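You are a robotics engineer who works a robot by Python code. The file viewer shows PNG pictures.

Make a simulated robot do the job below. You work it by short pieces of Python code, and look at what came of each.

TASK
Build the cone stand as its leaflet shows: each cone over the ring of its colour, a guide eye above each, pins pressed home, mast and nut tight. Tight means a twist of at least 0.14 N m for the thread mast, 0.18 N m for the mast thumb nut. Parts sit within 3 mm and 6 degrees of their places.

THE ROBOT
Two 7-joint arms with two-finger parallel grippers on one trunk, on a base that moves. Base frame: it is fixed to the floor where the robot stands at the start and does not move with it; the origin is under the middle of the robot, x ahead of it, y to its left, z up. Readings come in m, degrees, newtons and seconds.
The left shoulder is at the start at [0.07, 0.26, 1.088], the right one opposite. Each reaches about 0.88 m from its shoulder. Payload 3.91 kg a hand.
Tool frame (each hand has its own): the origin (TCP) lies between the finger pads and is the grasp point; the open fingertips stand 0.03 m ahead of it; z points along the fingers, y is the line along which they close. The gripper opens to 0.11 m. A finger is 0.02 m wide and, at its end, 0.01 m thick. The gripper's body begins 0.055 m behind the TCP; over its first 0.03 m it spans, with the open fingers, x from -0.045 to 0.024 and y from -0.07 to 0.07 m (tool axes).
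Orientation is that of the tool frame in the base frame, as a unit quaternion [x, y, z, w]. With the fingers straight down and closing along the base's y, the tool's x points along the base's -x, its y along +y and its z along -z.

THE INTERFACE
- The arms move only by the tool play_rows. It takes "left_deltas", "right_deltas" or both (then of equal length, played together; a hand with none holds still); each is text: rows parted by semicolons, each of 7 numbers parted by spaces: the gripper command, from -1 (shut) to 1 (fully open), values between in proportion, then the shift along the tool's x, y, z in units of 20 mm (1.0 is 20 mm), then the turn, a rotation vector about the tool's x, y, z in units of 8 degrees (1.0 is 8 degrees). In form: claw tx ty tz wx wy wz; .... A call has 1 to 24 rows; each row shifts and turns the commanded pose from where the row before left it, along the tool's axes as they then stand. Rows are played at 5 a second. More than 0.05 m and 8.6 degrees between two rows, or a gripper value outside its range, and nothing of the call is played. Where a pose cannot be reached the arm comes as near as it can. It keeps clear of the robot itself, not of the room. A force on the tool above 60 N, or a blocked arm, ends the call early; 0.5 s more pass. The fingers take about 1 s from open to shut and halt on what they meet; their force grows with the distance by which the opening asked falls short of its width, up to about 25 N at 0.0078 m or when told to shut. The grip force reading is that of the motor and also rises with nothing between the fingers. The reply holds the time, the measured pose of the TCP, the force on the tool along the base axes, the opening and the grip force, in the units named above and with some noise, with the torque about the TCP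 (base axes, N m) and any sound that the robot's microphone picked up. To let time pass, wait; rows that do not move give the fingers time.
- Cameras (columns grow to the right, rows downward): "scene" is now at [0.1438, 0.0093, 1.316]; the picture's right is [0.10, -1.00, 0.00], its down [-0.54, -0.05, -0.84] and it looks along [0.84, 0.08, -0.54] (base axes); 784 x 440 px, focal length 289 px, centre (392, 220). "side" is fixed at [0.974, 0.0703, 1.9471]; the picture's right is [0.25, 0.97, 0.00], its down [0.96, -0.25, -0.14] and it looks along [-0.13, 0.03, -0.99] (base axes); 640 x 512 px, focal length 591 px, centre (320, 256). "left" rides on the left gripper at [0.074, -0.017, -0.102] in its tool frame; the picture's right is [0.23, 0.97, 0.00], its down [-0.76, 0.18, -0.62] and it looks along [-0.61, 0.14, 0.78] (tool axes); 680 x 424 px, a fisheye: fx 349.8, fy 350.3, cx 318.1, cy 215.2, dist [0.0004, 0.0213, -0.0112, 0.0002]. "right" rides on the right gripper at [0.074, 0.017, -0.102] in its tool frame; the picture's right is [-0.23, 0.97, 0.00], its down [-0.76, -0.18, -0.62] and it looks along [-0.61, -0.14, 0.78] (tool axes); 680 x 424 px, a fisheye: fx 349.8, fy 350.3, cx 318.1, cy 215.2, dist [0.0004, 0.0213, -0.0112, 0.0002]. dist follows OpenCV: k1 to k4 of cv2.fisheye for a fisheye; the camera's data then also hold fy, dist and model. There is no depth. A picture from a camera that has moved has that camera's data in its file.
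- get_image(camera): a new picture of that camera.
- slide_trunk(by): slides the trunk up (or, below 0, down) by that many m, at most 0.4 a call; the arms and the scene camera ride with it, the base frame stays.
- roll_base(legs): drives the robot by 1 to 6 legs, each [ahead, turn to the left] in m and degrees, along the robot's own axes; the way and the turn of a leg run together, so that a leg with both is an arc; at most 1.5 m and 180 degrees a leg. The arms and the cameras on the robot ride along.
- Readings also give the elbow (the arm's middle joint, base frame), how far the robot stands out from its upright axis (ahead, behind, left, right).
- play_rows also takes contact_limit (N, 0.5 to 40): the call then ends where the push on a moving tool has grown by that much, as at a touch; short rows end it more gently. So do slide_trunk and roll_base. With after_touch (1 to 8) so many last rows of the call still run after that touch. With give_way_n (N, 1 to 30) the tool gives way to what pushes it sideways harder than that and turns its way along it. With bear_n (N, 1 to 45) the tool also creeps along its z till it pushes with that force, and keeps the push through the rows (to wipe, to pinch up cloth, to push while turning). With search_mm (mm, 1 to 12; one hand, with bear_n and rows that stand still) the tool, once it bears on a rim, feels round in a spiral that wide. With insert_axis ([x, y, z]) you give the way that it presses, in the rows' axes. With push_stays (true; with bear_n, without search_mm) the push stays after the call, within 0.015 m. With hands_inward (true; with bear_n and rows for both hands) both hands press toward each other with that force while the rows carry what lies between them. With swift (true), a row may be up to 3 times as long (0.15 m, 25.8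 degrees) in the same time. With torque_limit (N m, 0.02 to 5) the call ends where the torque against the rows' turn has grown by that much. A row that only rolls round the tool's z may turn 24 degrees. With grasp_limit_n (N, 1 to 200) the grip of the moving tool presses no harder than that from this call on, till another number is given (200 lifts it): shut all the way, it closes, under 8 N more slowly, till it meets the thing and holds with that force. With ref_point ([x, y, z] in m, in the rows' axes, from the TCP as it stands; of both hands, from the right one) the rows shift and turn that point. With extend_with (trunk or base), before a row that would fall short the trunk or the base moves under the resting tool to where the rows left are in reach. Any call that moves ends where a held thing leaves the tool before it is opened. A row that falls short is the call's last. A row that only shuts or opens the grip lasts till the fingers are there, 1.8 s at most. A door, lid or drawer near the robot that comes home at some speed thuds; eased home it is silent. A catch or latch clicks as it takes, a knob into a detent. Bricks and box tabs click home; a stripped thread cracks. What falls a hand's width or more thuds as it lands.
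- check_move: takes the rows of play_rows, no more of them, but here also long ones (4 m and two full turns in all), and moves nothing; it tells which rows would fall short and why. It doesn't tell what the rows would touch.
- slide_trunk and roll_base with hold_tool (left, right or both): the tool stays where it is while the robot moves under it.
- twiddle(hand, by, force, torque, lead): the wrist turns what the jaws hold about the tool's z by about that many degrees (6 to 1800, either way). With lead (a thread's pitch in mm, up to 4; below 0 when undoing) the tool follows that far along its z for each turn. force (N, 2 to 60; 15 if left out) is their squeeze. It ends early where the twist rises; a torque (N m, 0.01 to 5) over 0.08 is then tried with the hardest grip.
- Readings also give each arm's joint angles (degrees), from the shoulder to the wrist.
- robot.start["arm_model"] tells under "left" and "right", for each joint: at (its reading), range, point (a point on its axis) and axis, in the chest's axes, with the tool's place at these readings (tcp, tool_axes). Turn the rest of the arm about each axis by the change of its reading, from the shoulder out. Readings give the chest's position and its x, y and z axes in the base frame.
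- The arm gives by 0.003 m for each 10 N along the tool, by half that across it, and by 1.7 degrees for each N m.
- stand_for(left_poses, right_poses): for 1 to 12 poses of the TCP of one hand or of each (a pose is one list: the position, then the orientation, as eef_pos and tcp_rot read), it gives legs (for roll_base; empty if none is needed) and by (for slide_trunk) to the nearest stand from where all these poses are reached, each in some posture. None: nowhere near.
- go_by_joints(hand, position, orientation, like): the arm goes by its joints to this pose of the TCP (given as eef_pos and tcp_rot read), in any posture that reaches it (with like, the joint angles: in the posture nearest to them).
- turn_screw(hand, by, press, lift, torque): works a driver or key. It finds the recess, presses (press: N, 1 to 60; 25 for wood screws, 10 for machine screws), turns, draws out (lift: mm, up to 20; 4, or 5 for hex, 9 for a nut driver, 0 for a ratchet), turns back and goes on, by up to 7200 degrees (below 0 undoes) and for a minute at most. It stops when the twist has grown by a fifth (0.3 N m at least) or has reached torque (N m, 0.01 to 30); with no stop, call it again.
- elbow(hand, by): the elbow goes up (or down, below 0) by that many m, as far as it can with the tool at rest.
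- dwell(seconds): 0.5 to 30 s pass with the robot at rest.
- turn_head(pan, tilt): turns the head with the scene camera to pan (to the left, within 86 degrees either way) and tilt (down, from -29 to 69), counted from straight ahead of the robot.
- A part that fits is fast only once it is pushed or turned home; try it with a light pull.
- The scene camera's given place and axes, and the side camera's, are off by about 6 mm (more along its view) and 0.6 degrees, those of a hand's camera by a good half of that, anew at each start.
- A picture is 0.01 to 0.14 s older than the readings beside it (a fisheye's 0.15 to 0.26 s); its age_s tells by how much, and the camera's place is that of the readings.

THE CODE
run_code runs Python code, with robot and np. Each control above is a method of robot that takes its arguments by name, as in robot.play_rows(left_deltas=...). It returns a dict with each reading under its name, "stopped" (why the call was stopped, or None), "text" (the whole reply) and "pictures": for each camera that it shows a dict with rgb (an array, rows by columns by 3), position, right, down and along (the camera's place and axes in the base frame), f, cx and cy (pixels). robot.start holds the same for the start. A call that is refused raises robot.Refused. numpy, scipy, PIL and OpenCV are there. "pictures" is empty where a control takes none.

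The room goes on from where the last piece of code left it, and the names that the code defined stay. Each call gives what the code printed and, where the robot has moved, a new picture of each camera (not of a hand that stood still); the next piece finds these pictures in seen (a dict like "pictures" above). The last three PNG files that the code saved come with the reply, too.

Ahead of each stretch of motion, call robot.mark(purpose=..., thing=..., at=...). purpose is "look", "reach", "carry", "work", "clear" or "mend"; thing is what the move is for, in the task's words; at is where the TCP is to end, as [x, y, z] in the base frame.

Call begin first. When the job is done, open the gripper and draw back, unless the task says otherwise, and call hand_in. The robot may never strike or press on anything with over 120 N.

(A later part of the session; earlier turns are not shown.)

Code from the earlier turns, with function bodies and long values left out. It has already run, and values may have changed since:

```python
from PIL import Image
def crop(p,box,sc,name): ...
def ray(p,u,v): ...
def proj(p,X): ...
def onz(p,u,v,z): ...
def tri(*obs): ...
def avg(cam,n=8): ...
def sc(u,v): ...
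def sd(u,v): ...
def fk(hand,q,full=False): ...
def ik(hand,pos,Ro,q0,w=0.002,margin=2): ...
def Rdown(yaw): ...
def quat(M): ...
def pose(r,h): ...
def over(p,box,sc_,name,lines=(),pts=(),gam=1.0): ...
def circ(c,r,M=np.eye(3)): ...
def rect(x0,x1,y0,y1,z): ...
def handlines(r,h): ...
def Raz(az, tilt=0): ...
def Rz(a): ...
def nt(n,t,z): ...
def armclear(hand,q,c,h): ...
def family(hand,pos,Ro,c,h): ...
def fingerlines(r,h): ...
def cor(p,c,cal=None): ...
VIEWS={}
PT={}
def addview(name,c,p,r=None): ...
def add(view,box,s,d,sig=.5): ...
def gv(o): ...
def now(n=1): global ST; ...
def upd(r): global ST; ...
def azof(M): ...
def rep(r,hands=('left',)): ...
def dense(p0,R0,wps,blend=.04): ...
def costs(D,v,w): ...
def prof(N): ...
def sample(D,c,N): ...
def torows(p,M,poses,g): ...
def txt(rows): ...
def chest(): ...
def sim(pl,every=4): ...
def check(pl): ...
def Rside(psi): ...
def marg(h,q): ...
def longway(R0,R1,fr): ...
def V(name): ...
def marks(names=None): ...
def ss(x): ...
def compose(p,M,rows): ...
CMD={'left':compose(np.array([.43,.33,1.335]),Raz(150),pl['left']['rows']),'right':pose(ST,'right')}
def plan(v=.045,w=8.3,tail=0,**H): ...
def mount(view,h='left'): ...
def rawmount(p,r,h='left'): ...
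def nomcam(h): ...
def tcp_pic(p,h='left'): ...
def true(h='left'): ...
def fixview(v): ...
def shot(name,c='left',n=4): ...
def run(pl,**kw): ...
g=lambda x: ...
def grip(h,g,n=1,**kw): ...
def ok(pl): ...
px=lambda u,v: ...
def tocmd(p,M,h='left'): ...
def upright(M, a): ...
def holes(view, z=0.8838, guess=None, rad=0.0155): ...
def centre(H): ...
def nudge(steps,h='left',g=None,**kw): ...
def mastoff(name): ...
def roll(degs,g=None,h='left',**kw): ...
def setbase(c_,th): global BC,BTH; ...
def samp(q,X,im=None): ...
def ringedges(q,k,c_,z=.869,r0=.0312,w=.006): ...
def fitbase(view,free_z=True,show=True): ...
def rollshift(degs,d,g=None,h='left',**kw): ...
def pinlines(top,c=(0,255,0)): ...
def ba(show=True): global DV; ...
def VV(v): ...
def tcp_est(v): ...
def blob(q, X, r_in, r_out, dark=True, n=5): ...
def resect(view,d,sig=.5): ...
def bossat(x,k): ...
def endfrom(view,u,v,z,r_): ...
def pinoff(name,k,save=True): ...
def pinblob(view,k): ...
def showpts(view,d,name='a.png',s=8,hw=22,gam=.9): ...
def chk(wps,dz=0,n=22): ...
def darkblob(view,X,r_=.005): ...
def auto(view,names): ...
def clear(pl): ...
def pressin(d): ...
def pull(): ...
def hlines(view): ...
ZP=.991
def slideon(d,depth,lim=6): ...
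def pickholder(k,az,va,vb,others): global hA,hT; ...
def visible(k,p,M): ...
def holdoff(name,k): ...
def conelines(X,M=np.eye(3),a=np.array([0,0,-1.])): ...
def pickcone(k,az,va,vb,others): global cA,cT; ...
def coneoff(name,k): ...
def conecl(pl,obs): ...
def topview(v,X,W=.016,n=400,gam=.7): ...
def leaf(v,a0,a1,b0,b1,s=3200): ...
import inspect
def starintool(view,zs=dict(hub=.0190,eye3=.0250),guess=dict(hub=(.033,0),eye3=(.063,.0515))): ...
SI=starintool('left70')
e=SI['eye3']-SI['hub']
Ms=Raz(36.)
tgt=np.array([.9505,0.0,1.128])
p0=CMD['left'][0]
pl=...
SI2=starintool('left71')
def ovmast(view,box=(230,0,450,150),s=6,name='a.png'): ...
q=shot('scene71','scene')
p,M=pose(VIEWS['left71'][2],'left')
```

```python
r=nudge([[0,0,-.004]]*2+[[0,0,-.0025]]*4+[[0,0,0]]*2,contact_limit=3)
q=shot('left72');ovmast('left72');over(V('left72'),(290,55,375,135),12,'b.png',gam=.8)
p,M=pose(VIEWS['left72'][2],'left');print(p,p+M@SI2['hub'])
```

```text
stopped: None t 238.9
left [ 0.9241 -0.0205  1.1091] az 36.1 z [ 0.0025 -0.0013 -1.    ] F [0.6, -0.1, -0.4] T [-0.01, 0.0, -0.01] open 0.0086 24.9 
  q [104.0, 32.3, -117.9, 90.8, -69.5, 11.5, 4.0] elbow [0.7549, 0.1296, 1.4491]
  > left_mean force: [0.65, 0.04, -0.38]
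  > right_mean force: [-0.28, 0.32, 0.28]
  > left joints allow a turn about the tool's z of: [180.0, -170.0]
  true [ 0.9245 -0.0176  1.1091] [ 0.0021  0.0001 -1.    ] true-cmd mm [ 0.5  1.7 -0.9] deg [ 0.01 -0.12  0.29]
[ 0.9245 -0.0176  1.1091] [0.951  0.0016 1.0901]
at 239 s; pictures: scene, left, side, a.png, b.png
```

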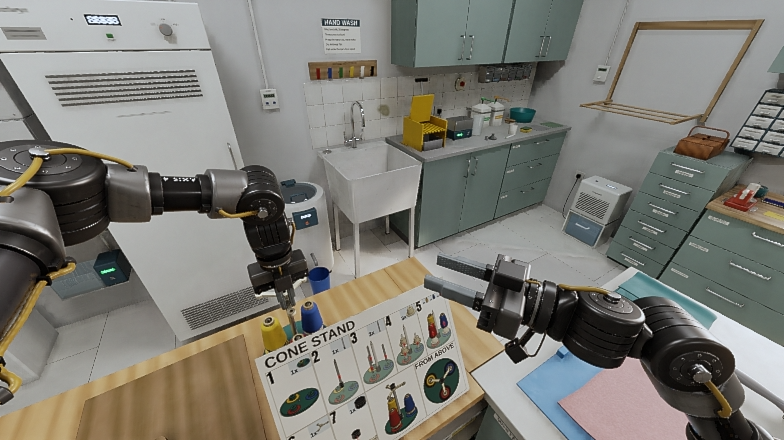

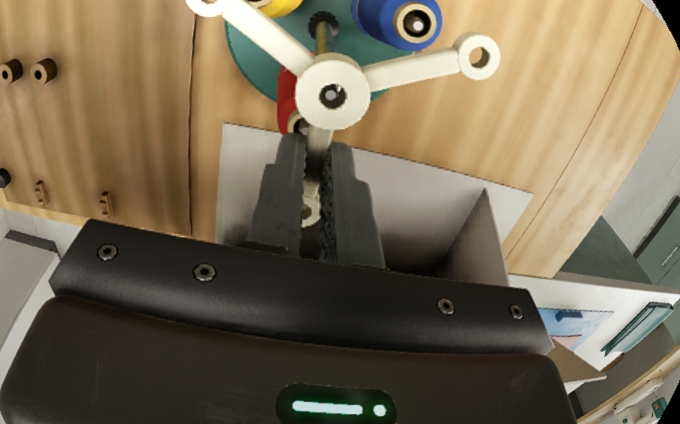

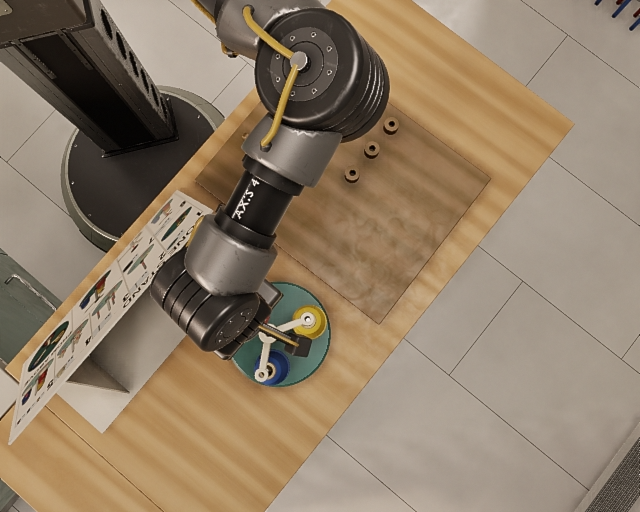

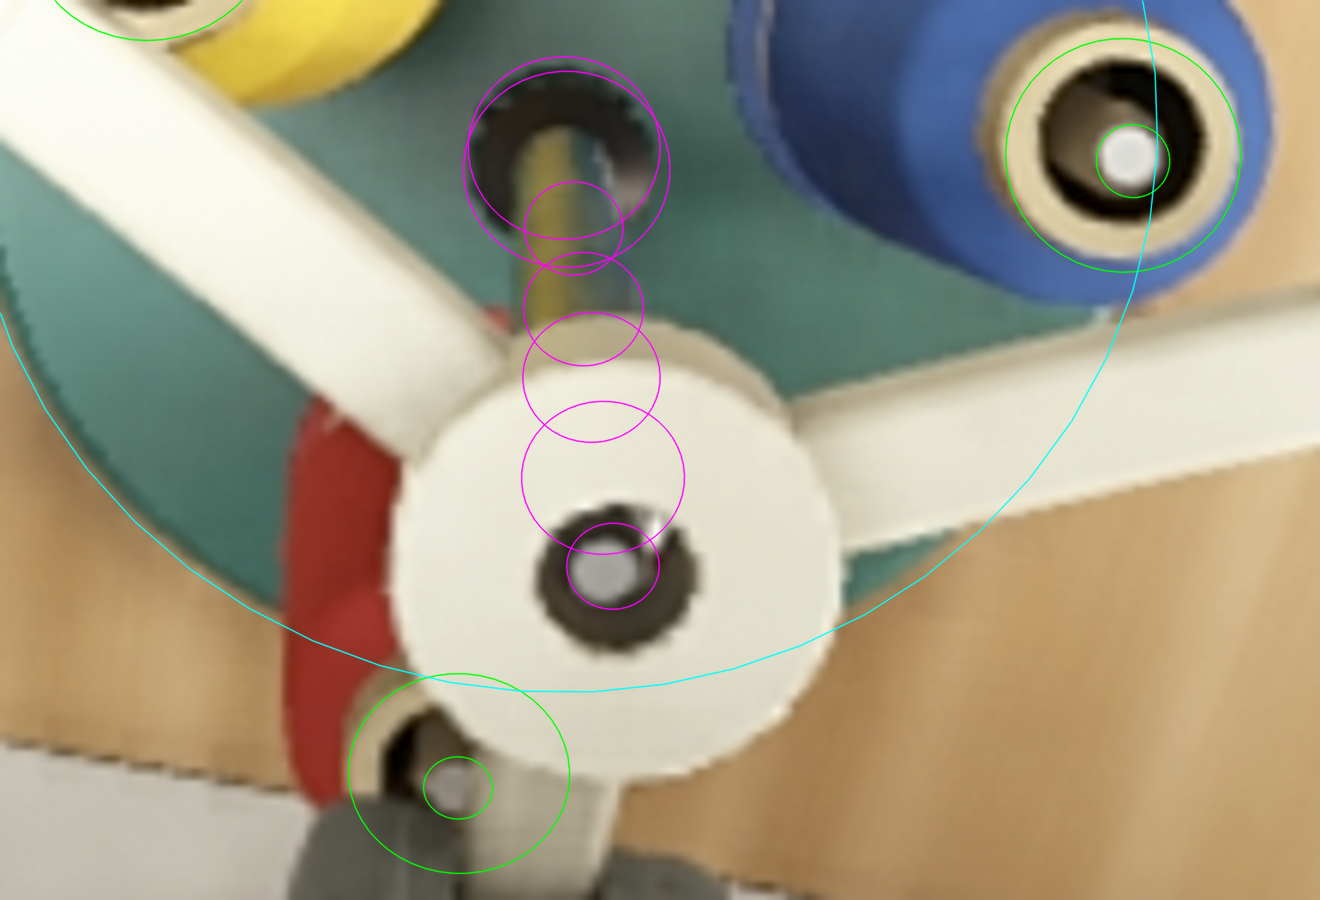

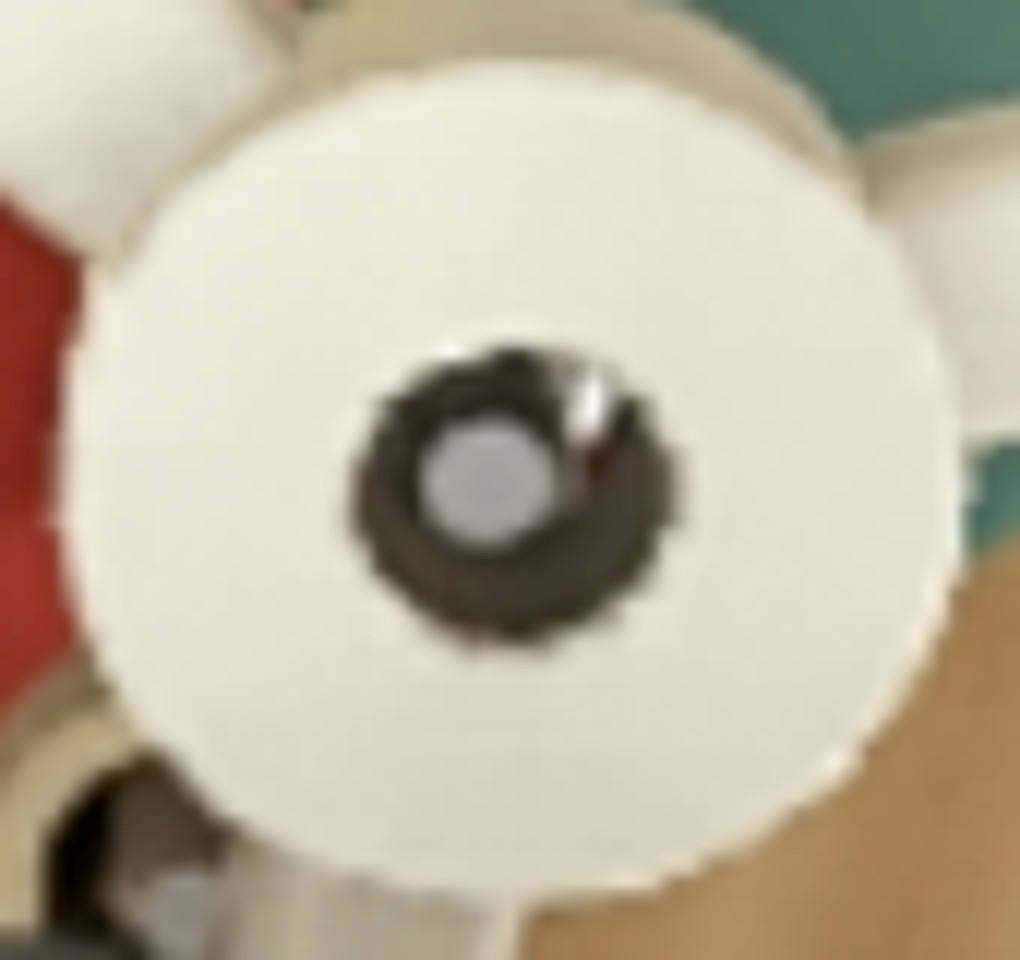

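```python
t=mount('left72');tip=onz(t,330.6,95.4,p[2]-1.0825);hb=onz(t,290+514/12,55+497/12,.019);print(tip,hb);dw=M@np.r_[(tip-hb)[:2],0];print(dw)
dw[2]=0
r=nudge([dw*.6+[0,0,-.001],dw*.3+[0,0,-.001]]+[[0,0,-.002]]*9,contact_limit=3)
q=shot('left73');ovmast('left73');over(V('left73'),(290,55,375,135),12,'b.png',gam=.8)
p,M=pose(VIEWS['left73'][2],'left');print(p,p+M@SI2['hub'])
```

```text
[0.0305 0.0001 0.0266] [0.0328 0.0002 0.019 ]
[-0.0019 -0.0013 -0.    ]
stopped: stopped in row 8 (left hand): the force on the tool changed by as much as was asked; the commanded pose now lies on the row's line, as far along as the tool got t 241.0
left [ 0.9235 -0.0202  1.0992] az 36.3 z [ 0.0026  0.005  -1.    ] F [-0.4, 1.7, -0.9] T [0.05, 0.02, 0.06] open 0.0086 25.2 
  q [103.1, 32.0, -117.8, 91.0, -69.2, 10.4, 4.7] elbow [0.7567, 0.1305, 1.4437]
  > left joints allow a turn about the tool's z of: [180.0, -170.0]
  > stopped in row 8 (left hand): the force on the tool changed by as much as was asked; the commanded pose now lies on the row's line, as far along as the tool got
  true [ 0.9222 -0.0202  1.1008] [ 0.0042  0.0042 -1.    ] true-cmd mm [-0.1  0.2 10.8] deg [ 0.24 -0.24  0.4 ]
[ 0.9222 -0.0202  1.1008] [ 0.9487 -0.0009  1.0819]
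at 241 s; pictures: scene, right, left, side, a.png, b.png
```

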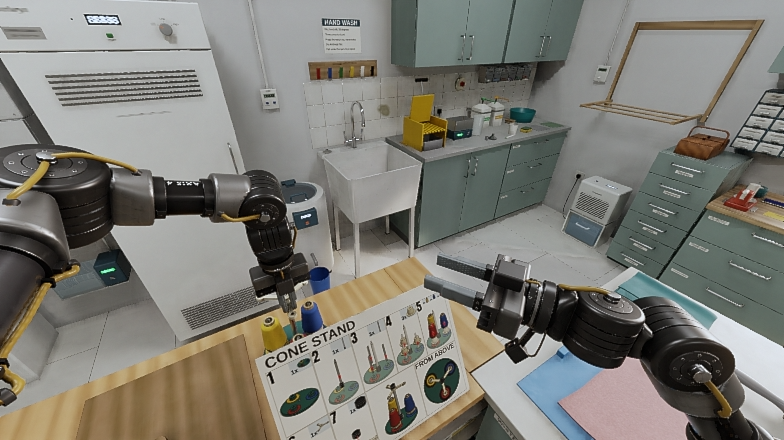

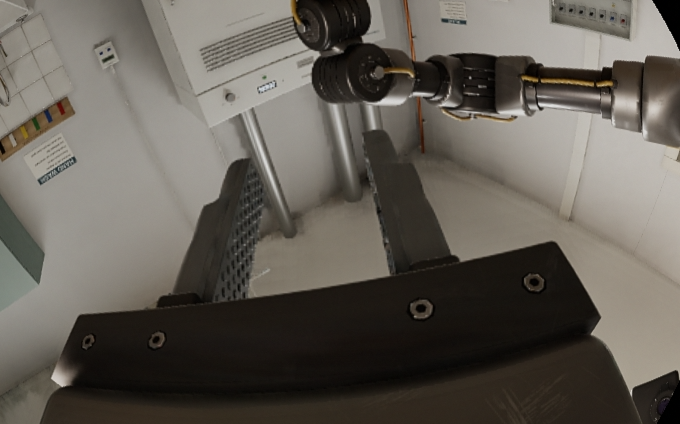

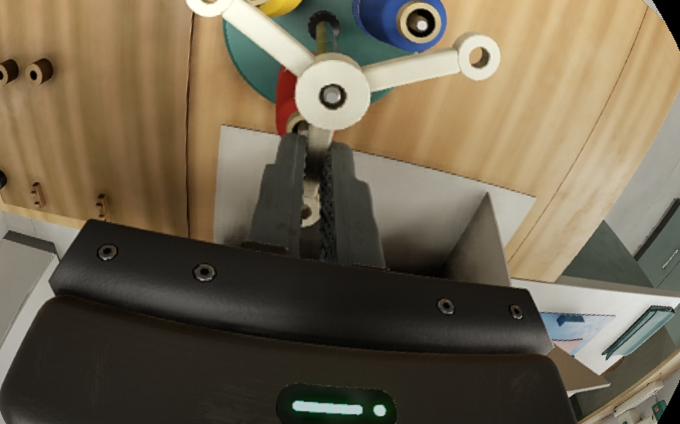

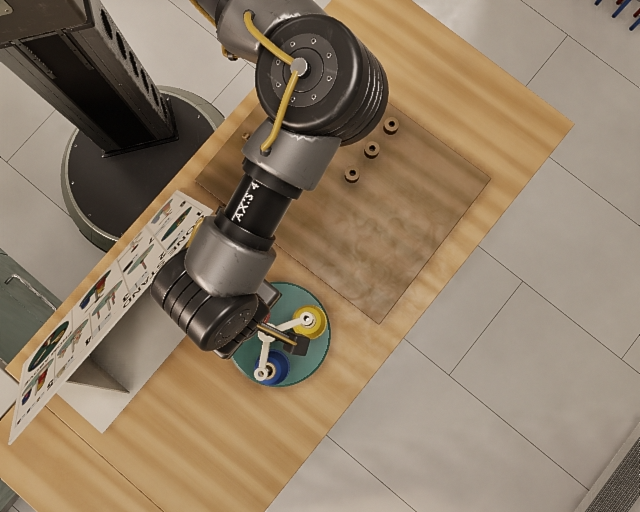

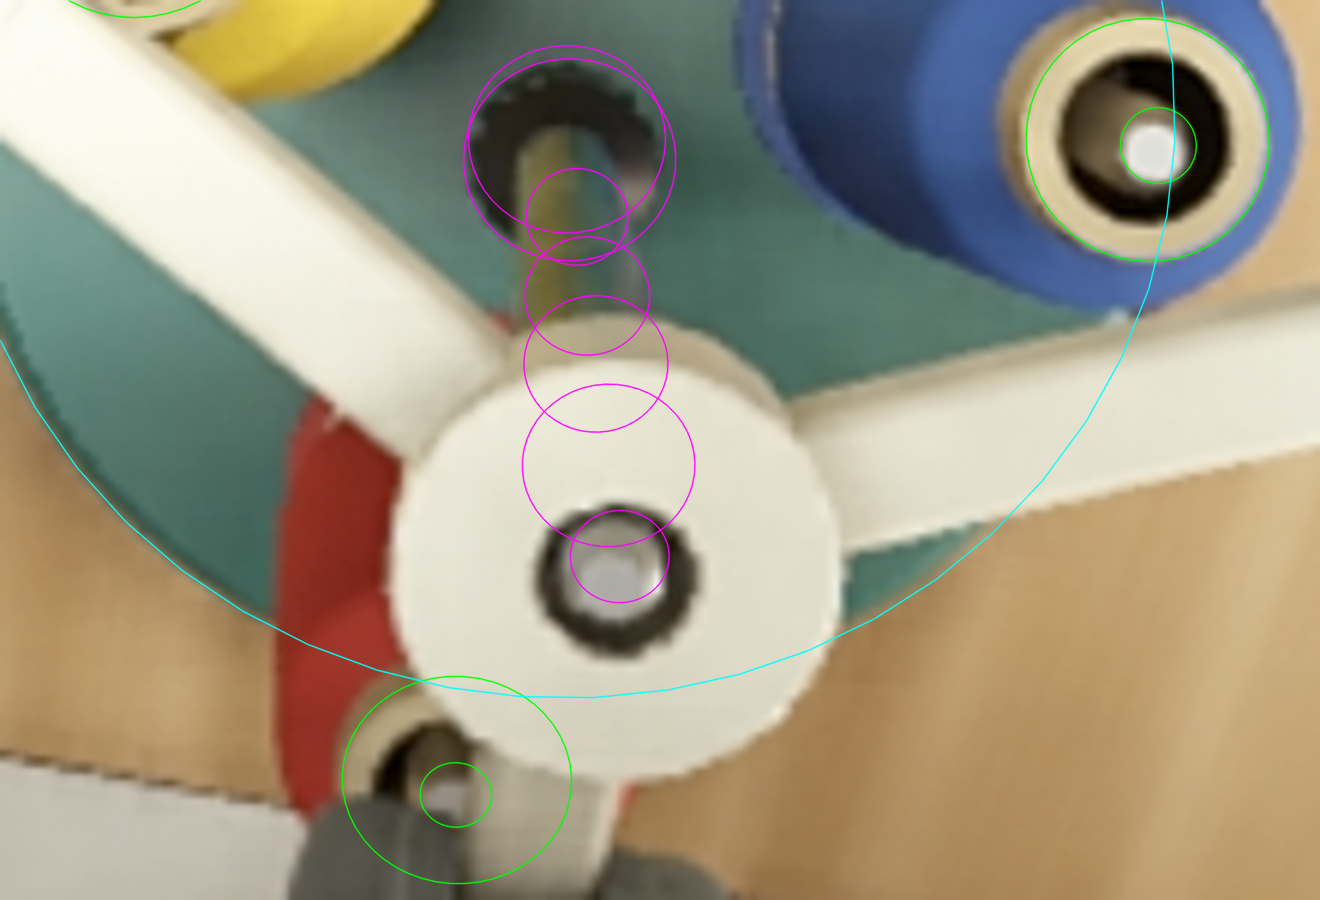

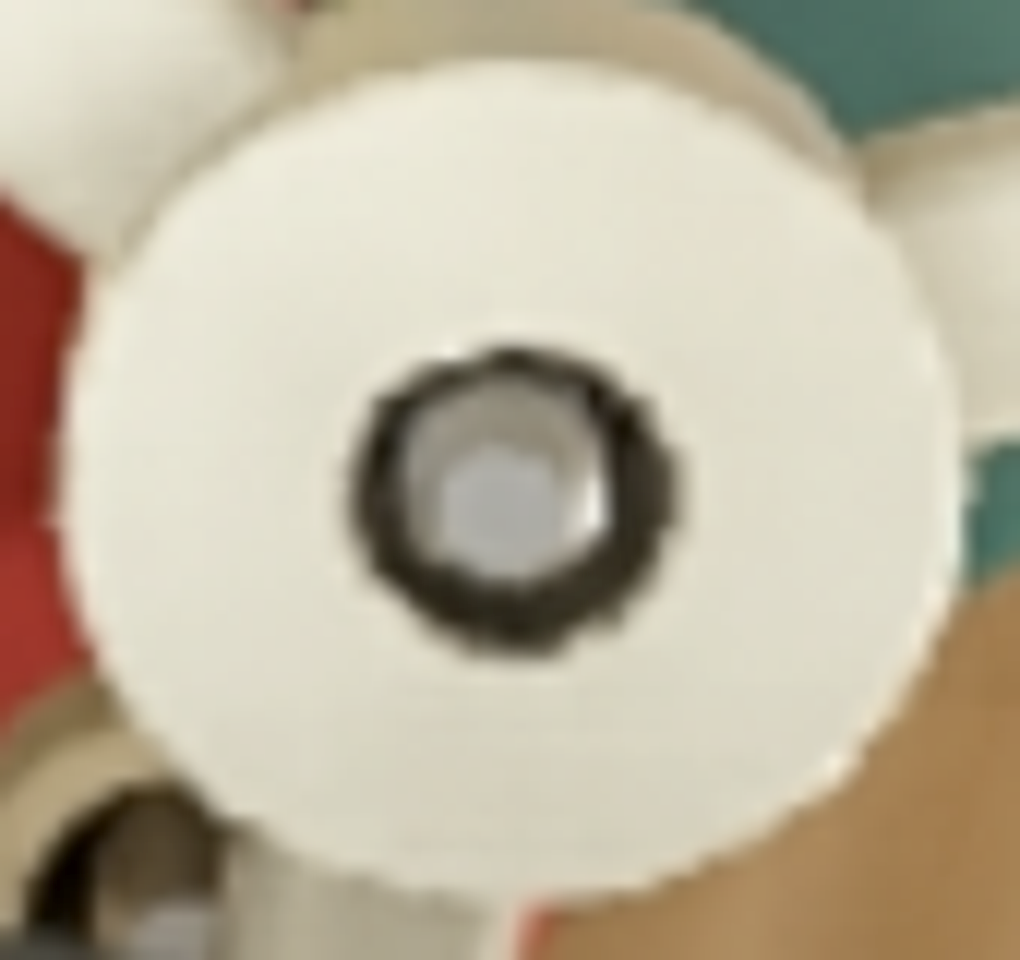

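```python
r=nudge([[0,.0006,-.001]]+[[0,0,-.0015]]*8,contact_limit=4)
q=shot('left74');ovmast('left74');over(V('left74'),(290,55,375,135),12,'b.png',gam=.8)
p,M=pose(VIEWS['left74'][2],'left');print(p,p+M@SI2['hub'])
```

```text
stopped: stopped in row 7 (left hand): the force on the tool changed by as much as was asked; the commanded pose now lies on the row's line, as far along as the tool got t 242.8
left [ 0.924  -0.0202  1.0933] az 36.3 z [ 0.0032  0.0031 -1.    ] F [0.6, 0.2, 0.0] T [0.01, 0.0, -0.01] open 0.0086 24.7 
  q [102.4, 32.1, -117.9, 90.7, -68.7, 9.9, 4.2] elbow [0.7573, 0.1322, 1.4347]
  > left joints allow a turn about the tool's z of: [180.0, -170.0]
  > stopped in row 7 (left hand): the force on the tool changed by as much as was asked; the commanded pose now lies on the row's line, as far along as the tool got
  true [ 0.923  -0.0191  1.095 ] [ 0.004   0.0029 -1.    ] true-cmd mm [0.8 0.6 7.3] deg [-0.07  0.01 -0.24]
[ 0.923  -0.0191  1.095 ] [0.9496 0.0001 1.0762]
at 243 s; pictures: scene, right, left, side, a.png, b.png
```

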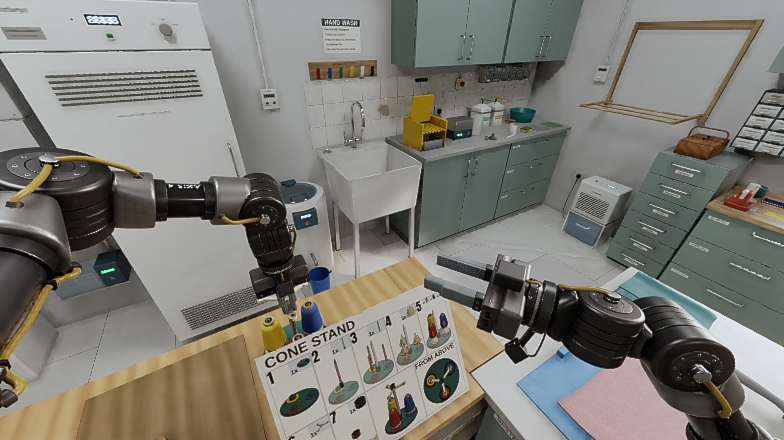

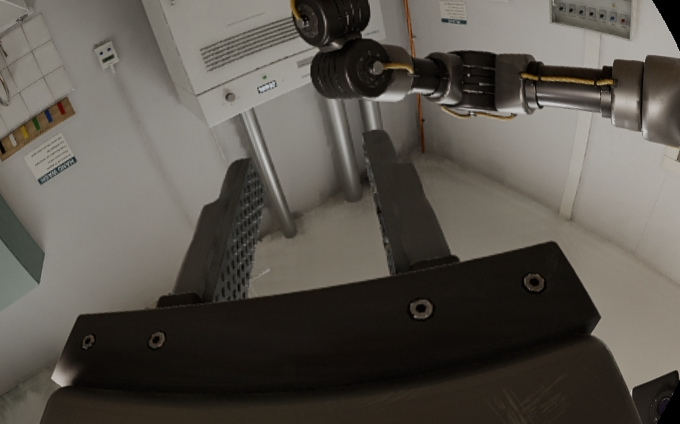

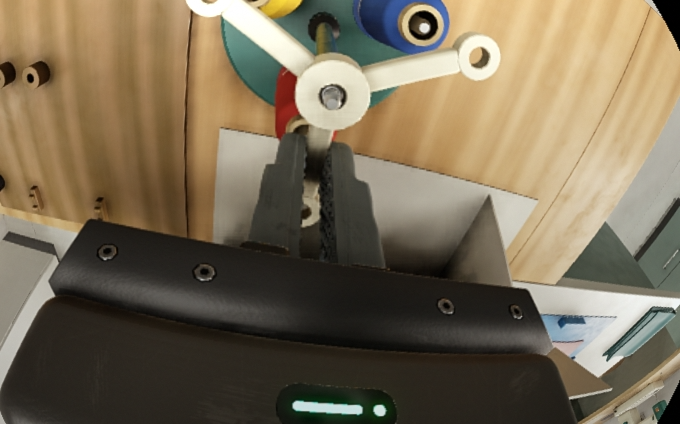

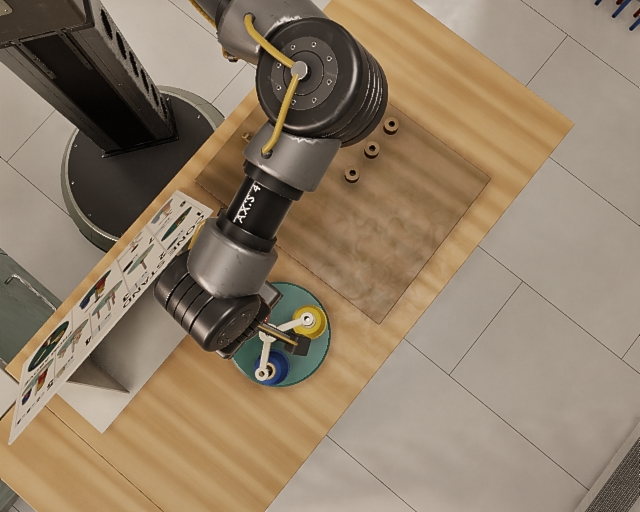

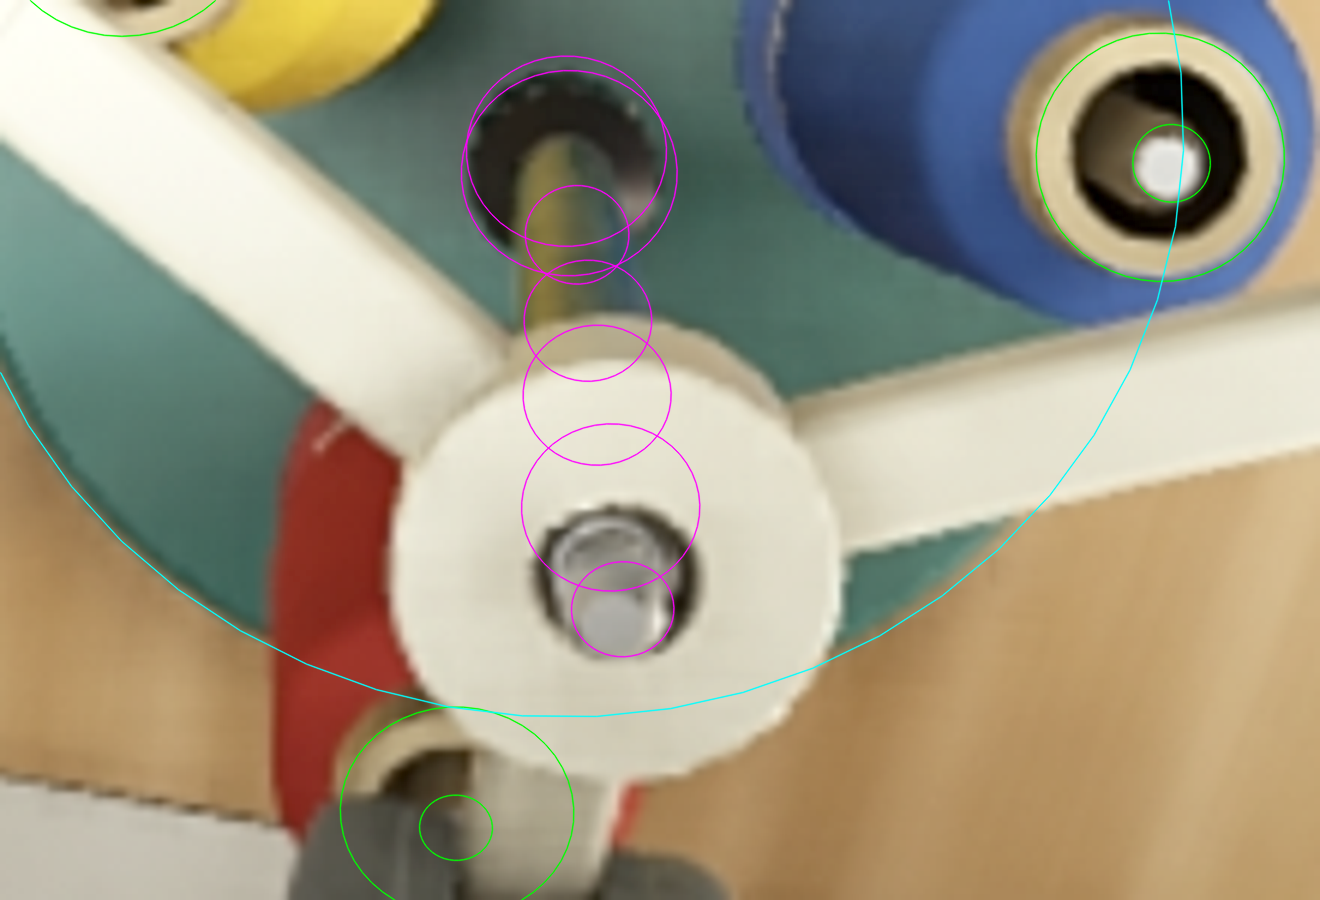

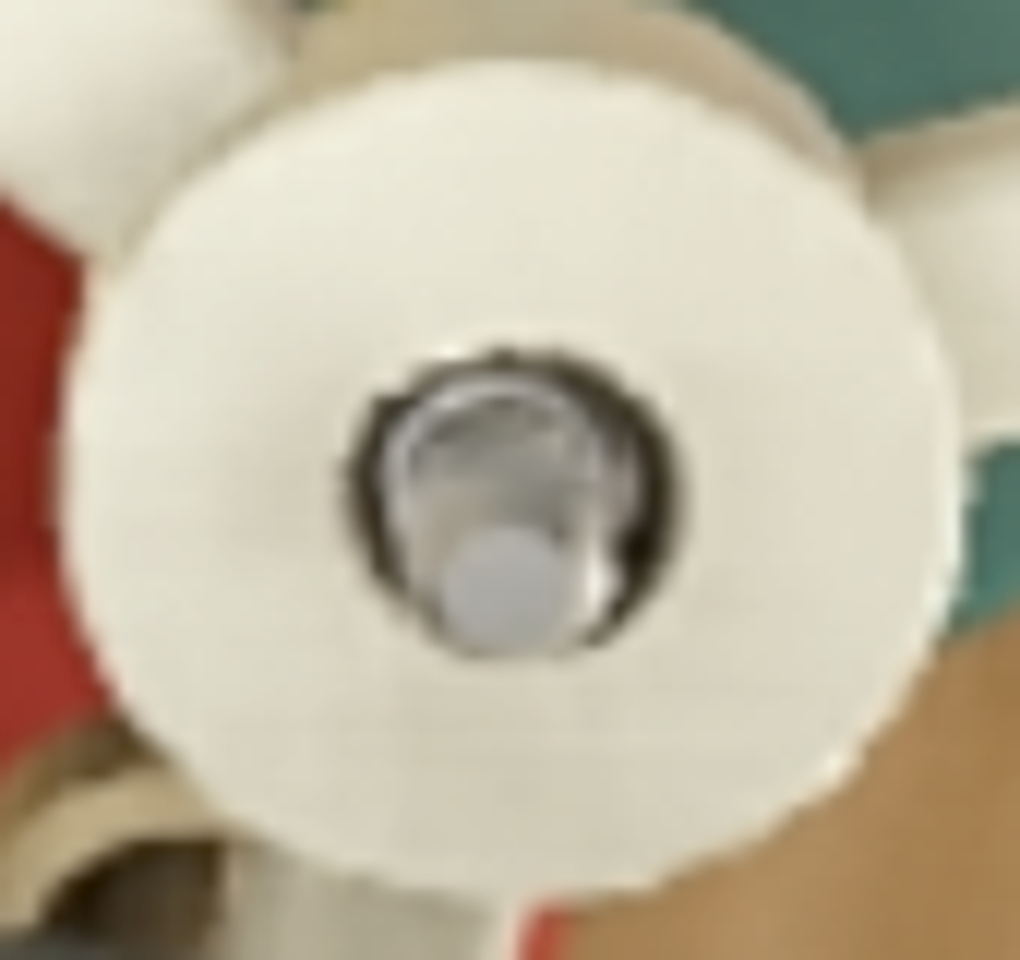

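```python
q=V('left74');bl=onz(q,230+1168/6,168/6,ZP);tp=onz(q,290+507/12,55+590/12,1.0825);e3=p+M@SI['eye3'];hb=p+M@SI['hub']
print(bl,tp,np.degrees(np.arctan2(*(bl-tp)[1::-1])),np.degrees(np.arctan2(*(e3-hb)[1::-1])))
p0=CMD['left'][0];N=PT['nut']
for az in (70,100,126):
    pl=plan(tail=2,left=dict(wps=[(p0+[0,0,.045],None),(np.array([.85,.07,1.14]),None),(np.array([.70,.17,1.04]),None),(np.array([N[0]+.01,N[1],.985]),Raz(az)),(np.array([N[0],N[1],.94]),Raz(az))],g=gv(.046)))
    print(az,len(pl['left']['rows']),ok(pl));clear(pl)
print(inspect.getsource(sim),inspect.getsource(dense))
```

```text
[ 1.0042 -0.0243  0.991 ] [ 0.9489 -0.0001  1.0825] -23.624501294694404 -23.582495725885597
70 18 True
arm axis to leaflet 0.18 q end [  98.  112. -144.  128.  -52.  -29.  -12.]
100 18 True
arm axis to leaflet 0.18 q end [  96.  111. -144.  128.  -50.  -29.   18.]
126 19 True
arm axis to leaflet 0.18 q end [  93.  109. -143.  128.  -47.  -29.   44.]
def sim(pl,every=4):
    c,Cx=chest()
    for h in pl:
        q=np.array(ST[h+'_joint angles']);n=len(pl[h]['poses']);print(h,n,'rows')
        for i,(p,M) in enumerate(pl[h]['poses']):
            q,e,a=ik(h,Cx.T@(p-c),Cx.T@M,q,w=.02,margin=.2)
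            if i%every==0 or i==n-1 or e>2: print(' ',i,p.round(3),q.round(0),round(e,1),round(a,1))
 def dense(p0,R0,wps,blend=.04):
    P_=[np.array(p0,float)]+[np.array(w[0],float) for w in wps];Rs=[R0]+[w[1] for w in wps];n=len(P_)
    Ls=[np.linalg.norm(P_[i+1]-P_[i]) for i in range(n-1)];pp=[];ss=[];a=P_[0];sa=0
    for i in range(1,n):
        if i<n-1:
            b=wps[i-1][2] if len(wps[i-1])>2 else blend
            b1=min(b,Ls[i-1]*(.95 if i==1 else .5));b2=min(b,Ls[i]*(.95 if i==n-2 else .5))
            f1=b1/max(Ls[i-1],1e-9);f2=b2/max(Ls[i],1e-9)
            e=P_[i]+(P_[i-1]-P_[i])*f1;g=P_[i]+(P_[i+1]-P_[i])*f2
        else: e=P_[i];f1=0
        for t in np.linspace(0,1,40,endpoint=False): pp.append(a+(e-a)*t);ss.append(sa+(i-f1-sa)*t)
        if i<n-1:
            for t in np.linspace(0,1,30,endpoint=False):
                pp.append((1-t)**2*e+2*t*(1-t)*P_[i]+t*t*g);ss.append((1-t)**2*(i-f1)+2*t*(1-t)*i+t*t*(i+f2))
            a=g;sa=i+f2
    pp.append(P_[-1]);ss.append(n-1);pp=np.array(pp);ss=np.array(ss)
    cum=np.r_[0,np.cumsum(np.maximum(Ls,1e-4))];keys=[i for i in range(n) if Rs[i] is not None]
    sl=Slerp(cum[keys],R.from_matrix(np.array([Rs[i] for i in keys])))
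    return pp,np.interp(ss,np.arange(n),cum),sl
at 243 s; pictures: scene, side
```

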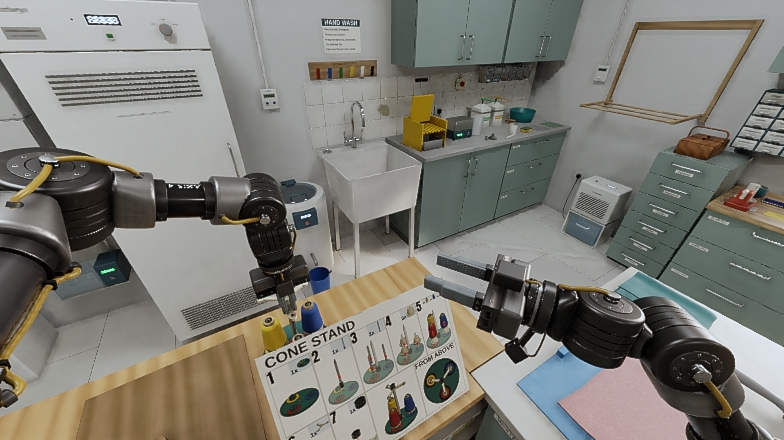

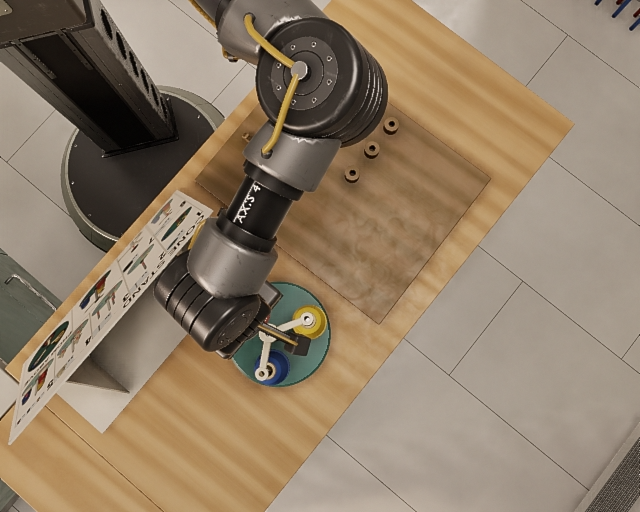

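```python
robot.mark(purpose='clear',thing='guide star',at=(p0+[0,0,.04]).round(4).tolist())
r=grip('left',gv(.046),1)
M0=CMD['left'][1]
pl=plan(tail=2,left=dict(wps=[(p0+[0,0,.045],M0,.025),(np.array([.85,.07,1.14]),None),(np.array([.70,.17,1.04]),None),(np.array([N[0]+.01,N[1],.985]),Raz(126)),(np.array([N[0],N[1],.94]),Raz(126))]))
q=shot('left75');ovmast('left75',box=(180,0,510,240),s=4,name='b.png');starintool('left75')
print(ok(pl),len(pl['left']['rows']));sim(pl,2)
```

```text
stopped: None t 243.5
left [ 0.9242 -0.0202  1.0931] az 36.3 z [ 0.0032  0.0031 -1.    ] F [-0.2, 0.5, -1.1] T [0.0, -0.01, 0.0] open 0.0461 0.1 
  q [102.4, 32.1, -117.9, 90.6, -68.7, 9.9, 4.2] elbow [0.7573, 0.1322, 1.4347]
  > left_mean force: [0.18, 0.34, 0.28]
  > right_mean force: [-0.06, -0.17, 0.23]
  > left joints allow a turn about the tool's z of: [180.0, -170.0]
hub [332.8  96.8] 4.9 [0.0327 0.0002 0.019 ]
eye3 [481.9  60.1] 3.4 [0.0624 0.0534 0.025 ]
True 19
left 19 rows
  0 [ 0.923 -0.019  1.109] [ 103.   33. -116.   91.  -71.   11.    4.] 0.0 0.0
  2 [0.893 0.017 1.14 ] [ 108.   40. -115.   99.  -74.   11.   11.] 0.0 0.0
  4 [0.836 0.078 1.13 ] [ 109.   52. -116.  110.  -76.    7.   23.] 0.0 0.0
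  6 [0.774 0.121 1.089] [ 106.   64. -118.  118.  -75.   -1.   35.] 0.0 0.0
  8 [0.709 0.162 1.048] [ 101.   75. -119.  123.  -73.   -8.   43.] 0.0 0.0
  10 [0.63  0.183 1.022] [  96.   88. -120.  130.  -71.  -16.   51.] 0.0 0.0
  12 [0.547 0.197 1.   ] [  92.  101. -124.  134.  -66.  -22.   54.] 0.0 0.0
  14 [0.488 0.207 0.97 ] [  91.  110. -133.  132.  -56.  -27.   50.] 0.0 0.0
  16 [0.477 0.208 0.94 ] [  94.  110. -143.  128.  -48.  -29.   44.] 0.0 0.0
  18 [0.477 0.208 0.94 ] [  94.  110. -143.  128.  -48.  -29.   44.] 0.0 0.0
at 244 s; pictures: scene, left, side, b.png
```

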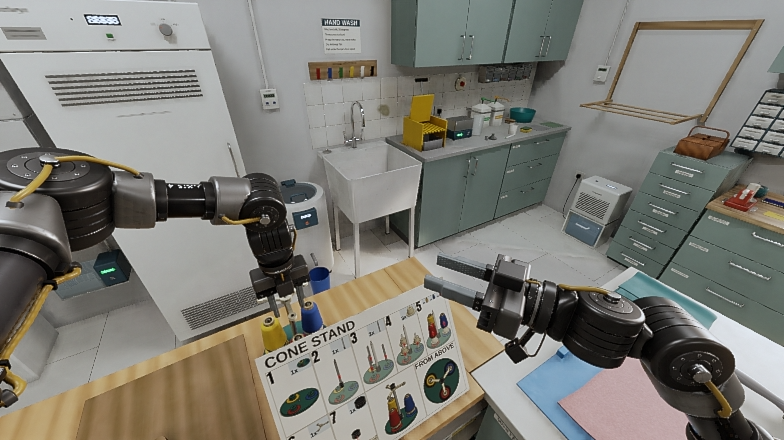

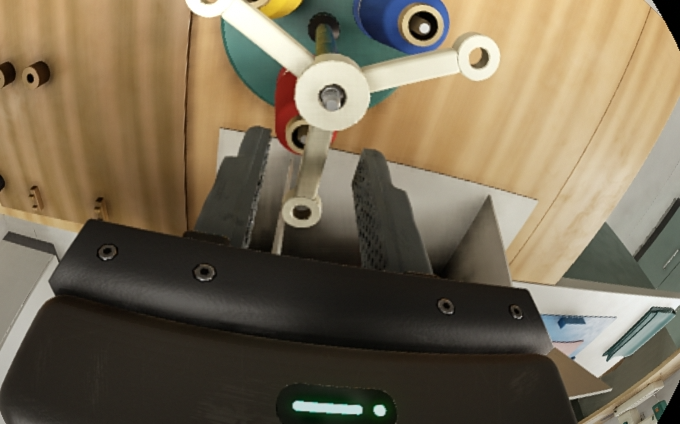

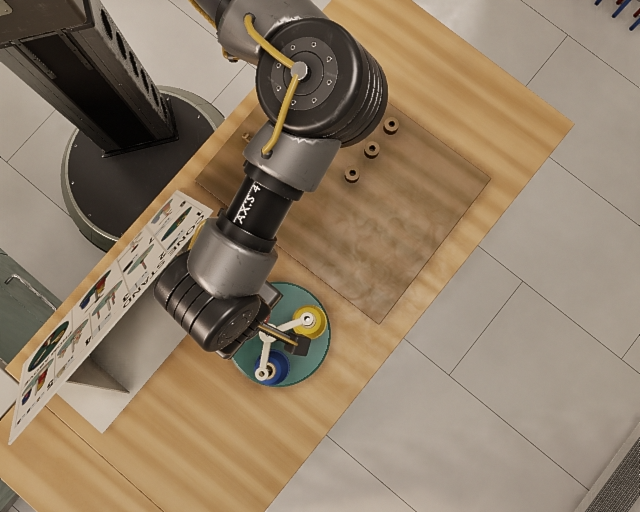

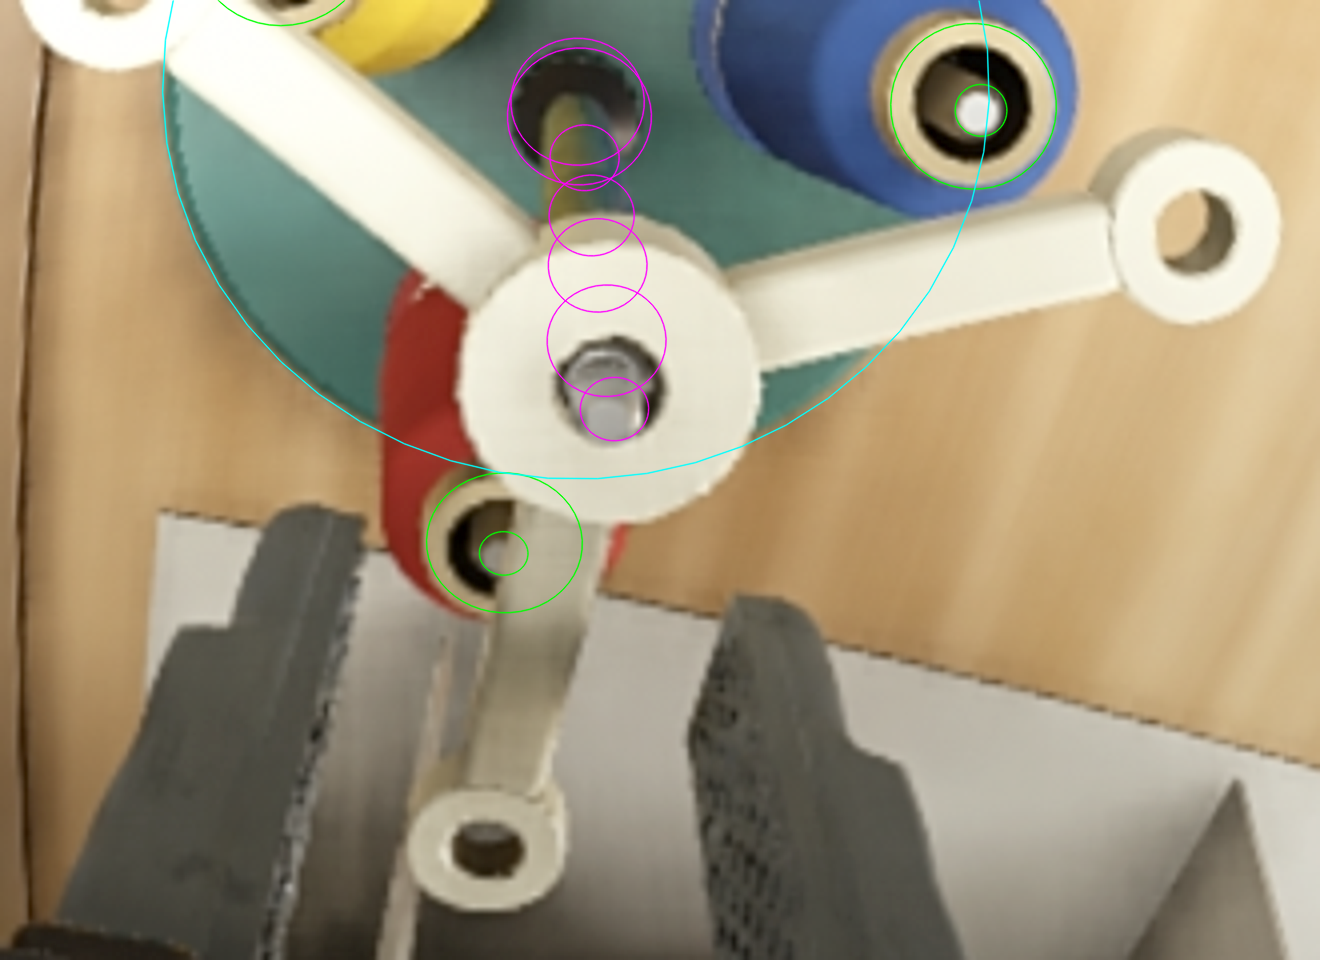

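```python
robot.mark(purpose='reach',thing='mast thumb nut',at=[0.4771,0.208,0.901])
r=run(pl)
q=shot('left76');over(q,(230,20,450,200),6,'a.png',[(circ(N,.014),(255,0,255)),(circ([N[0],N[1],.865],.014),(0,255,0))],gam=.6)
q=shot('side76','side');over(q,(215,270,345,400),8,'b.png')
```

```text
stopped: None t 247.6
left [0.4773 0.2067 0.9387] az 126.1 z [-0.0018 -0.0036 -1.    ] F [0.6, -0.6, -0.9] T [-0.01, 0.06, 0.0] open 0.0461 0.1 
  q [77.8, 103.7, -136.9, 128.0, -36.4, -29.0, 44.3] elbow [0.3534, 0.3279, 1.374]
  > left_mean force: [-0.27, 0.32, -0.4]
  > right_mean force: [0.16, -0.43, -0.12]
  > left joints allow a turn about the tool's z of: [210.0, -120.0]
  true [0.4766 0.2068 0.9381] [-0.0005 -0.0025 -1.    ] true-cmd mm [-0.5 -1.2 -1.9] deg [-0.15  0.03  0.09]
at 248 s; pictures: scene, left, side, a.png, b.png
```

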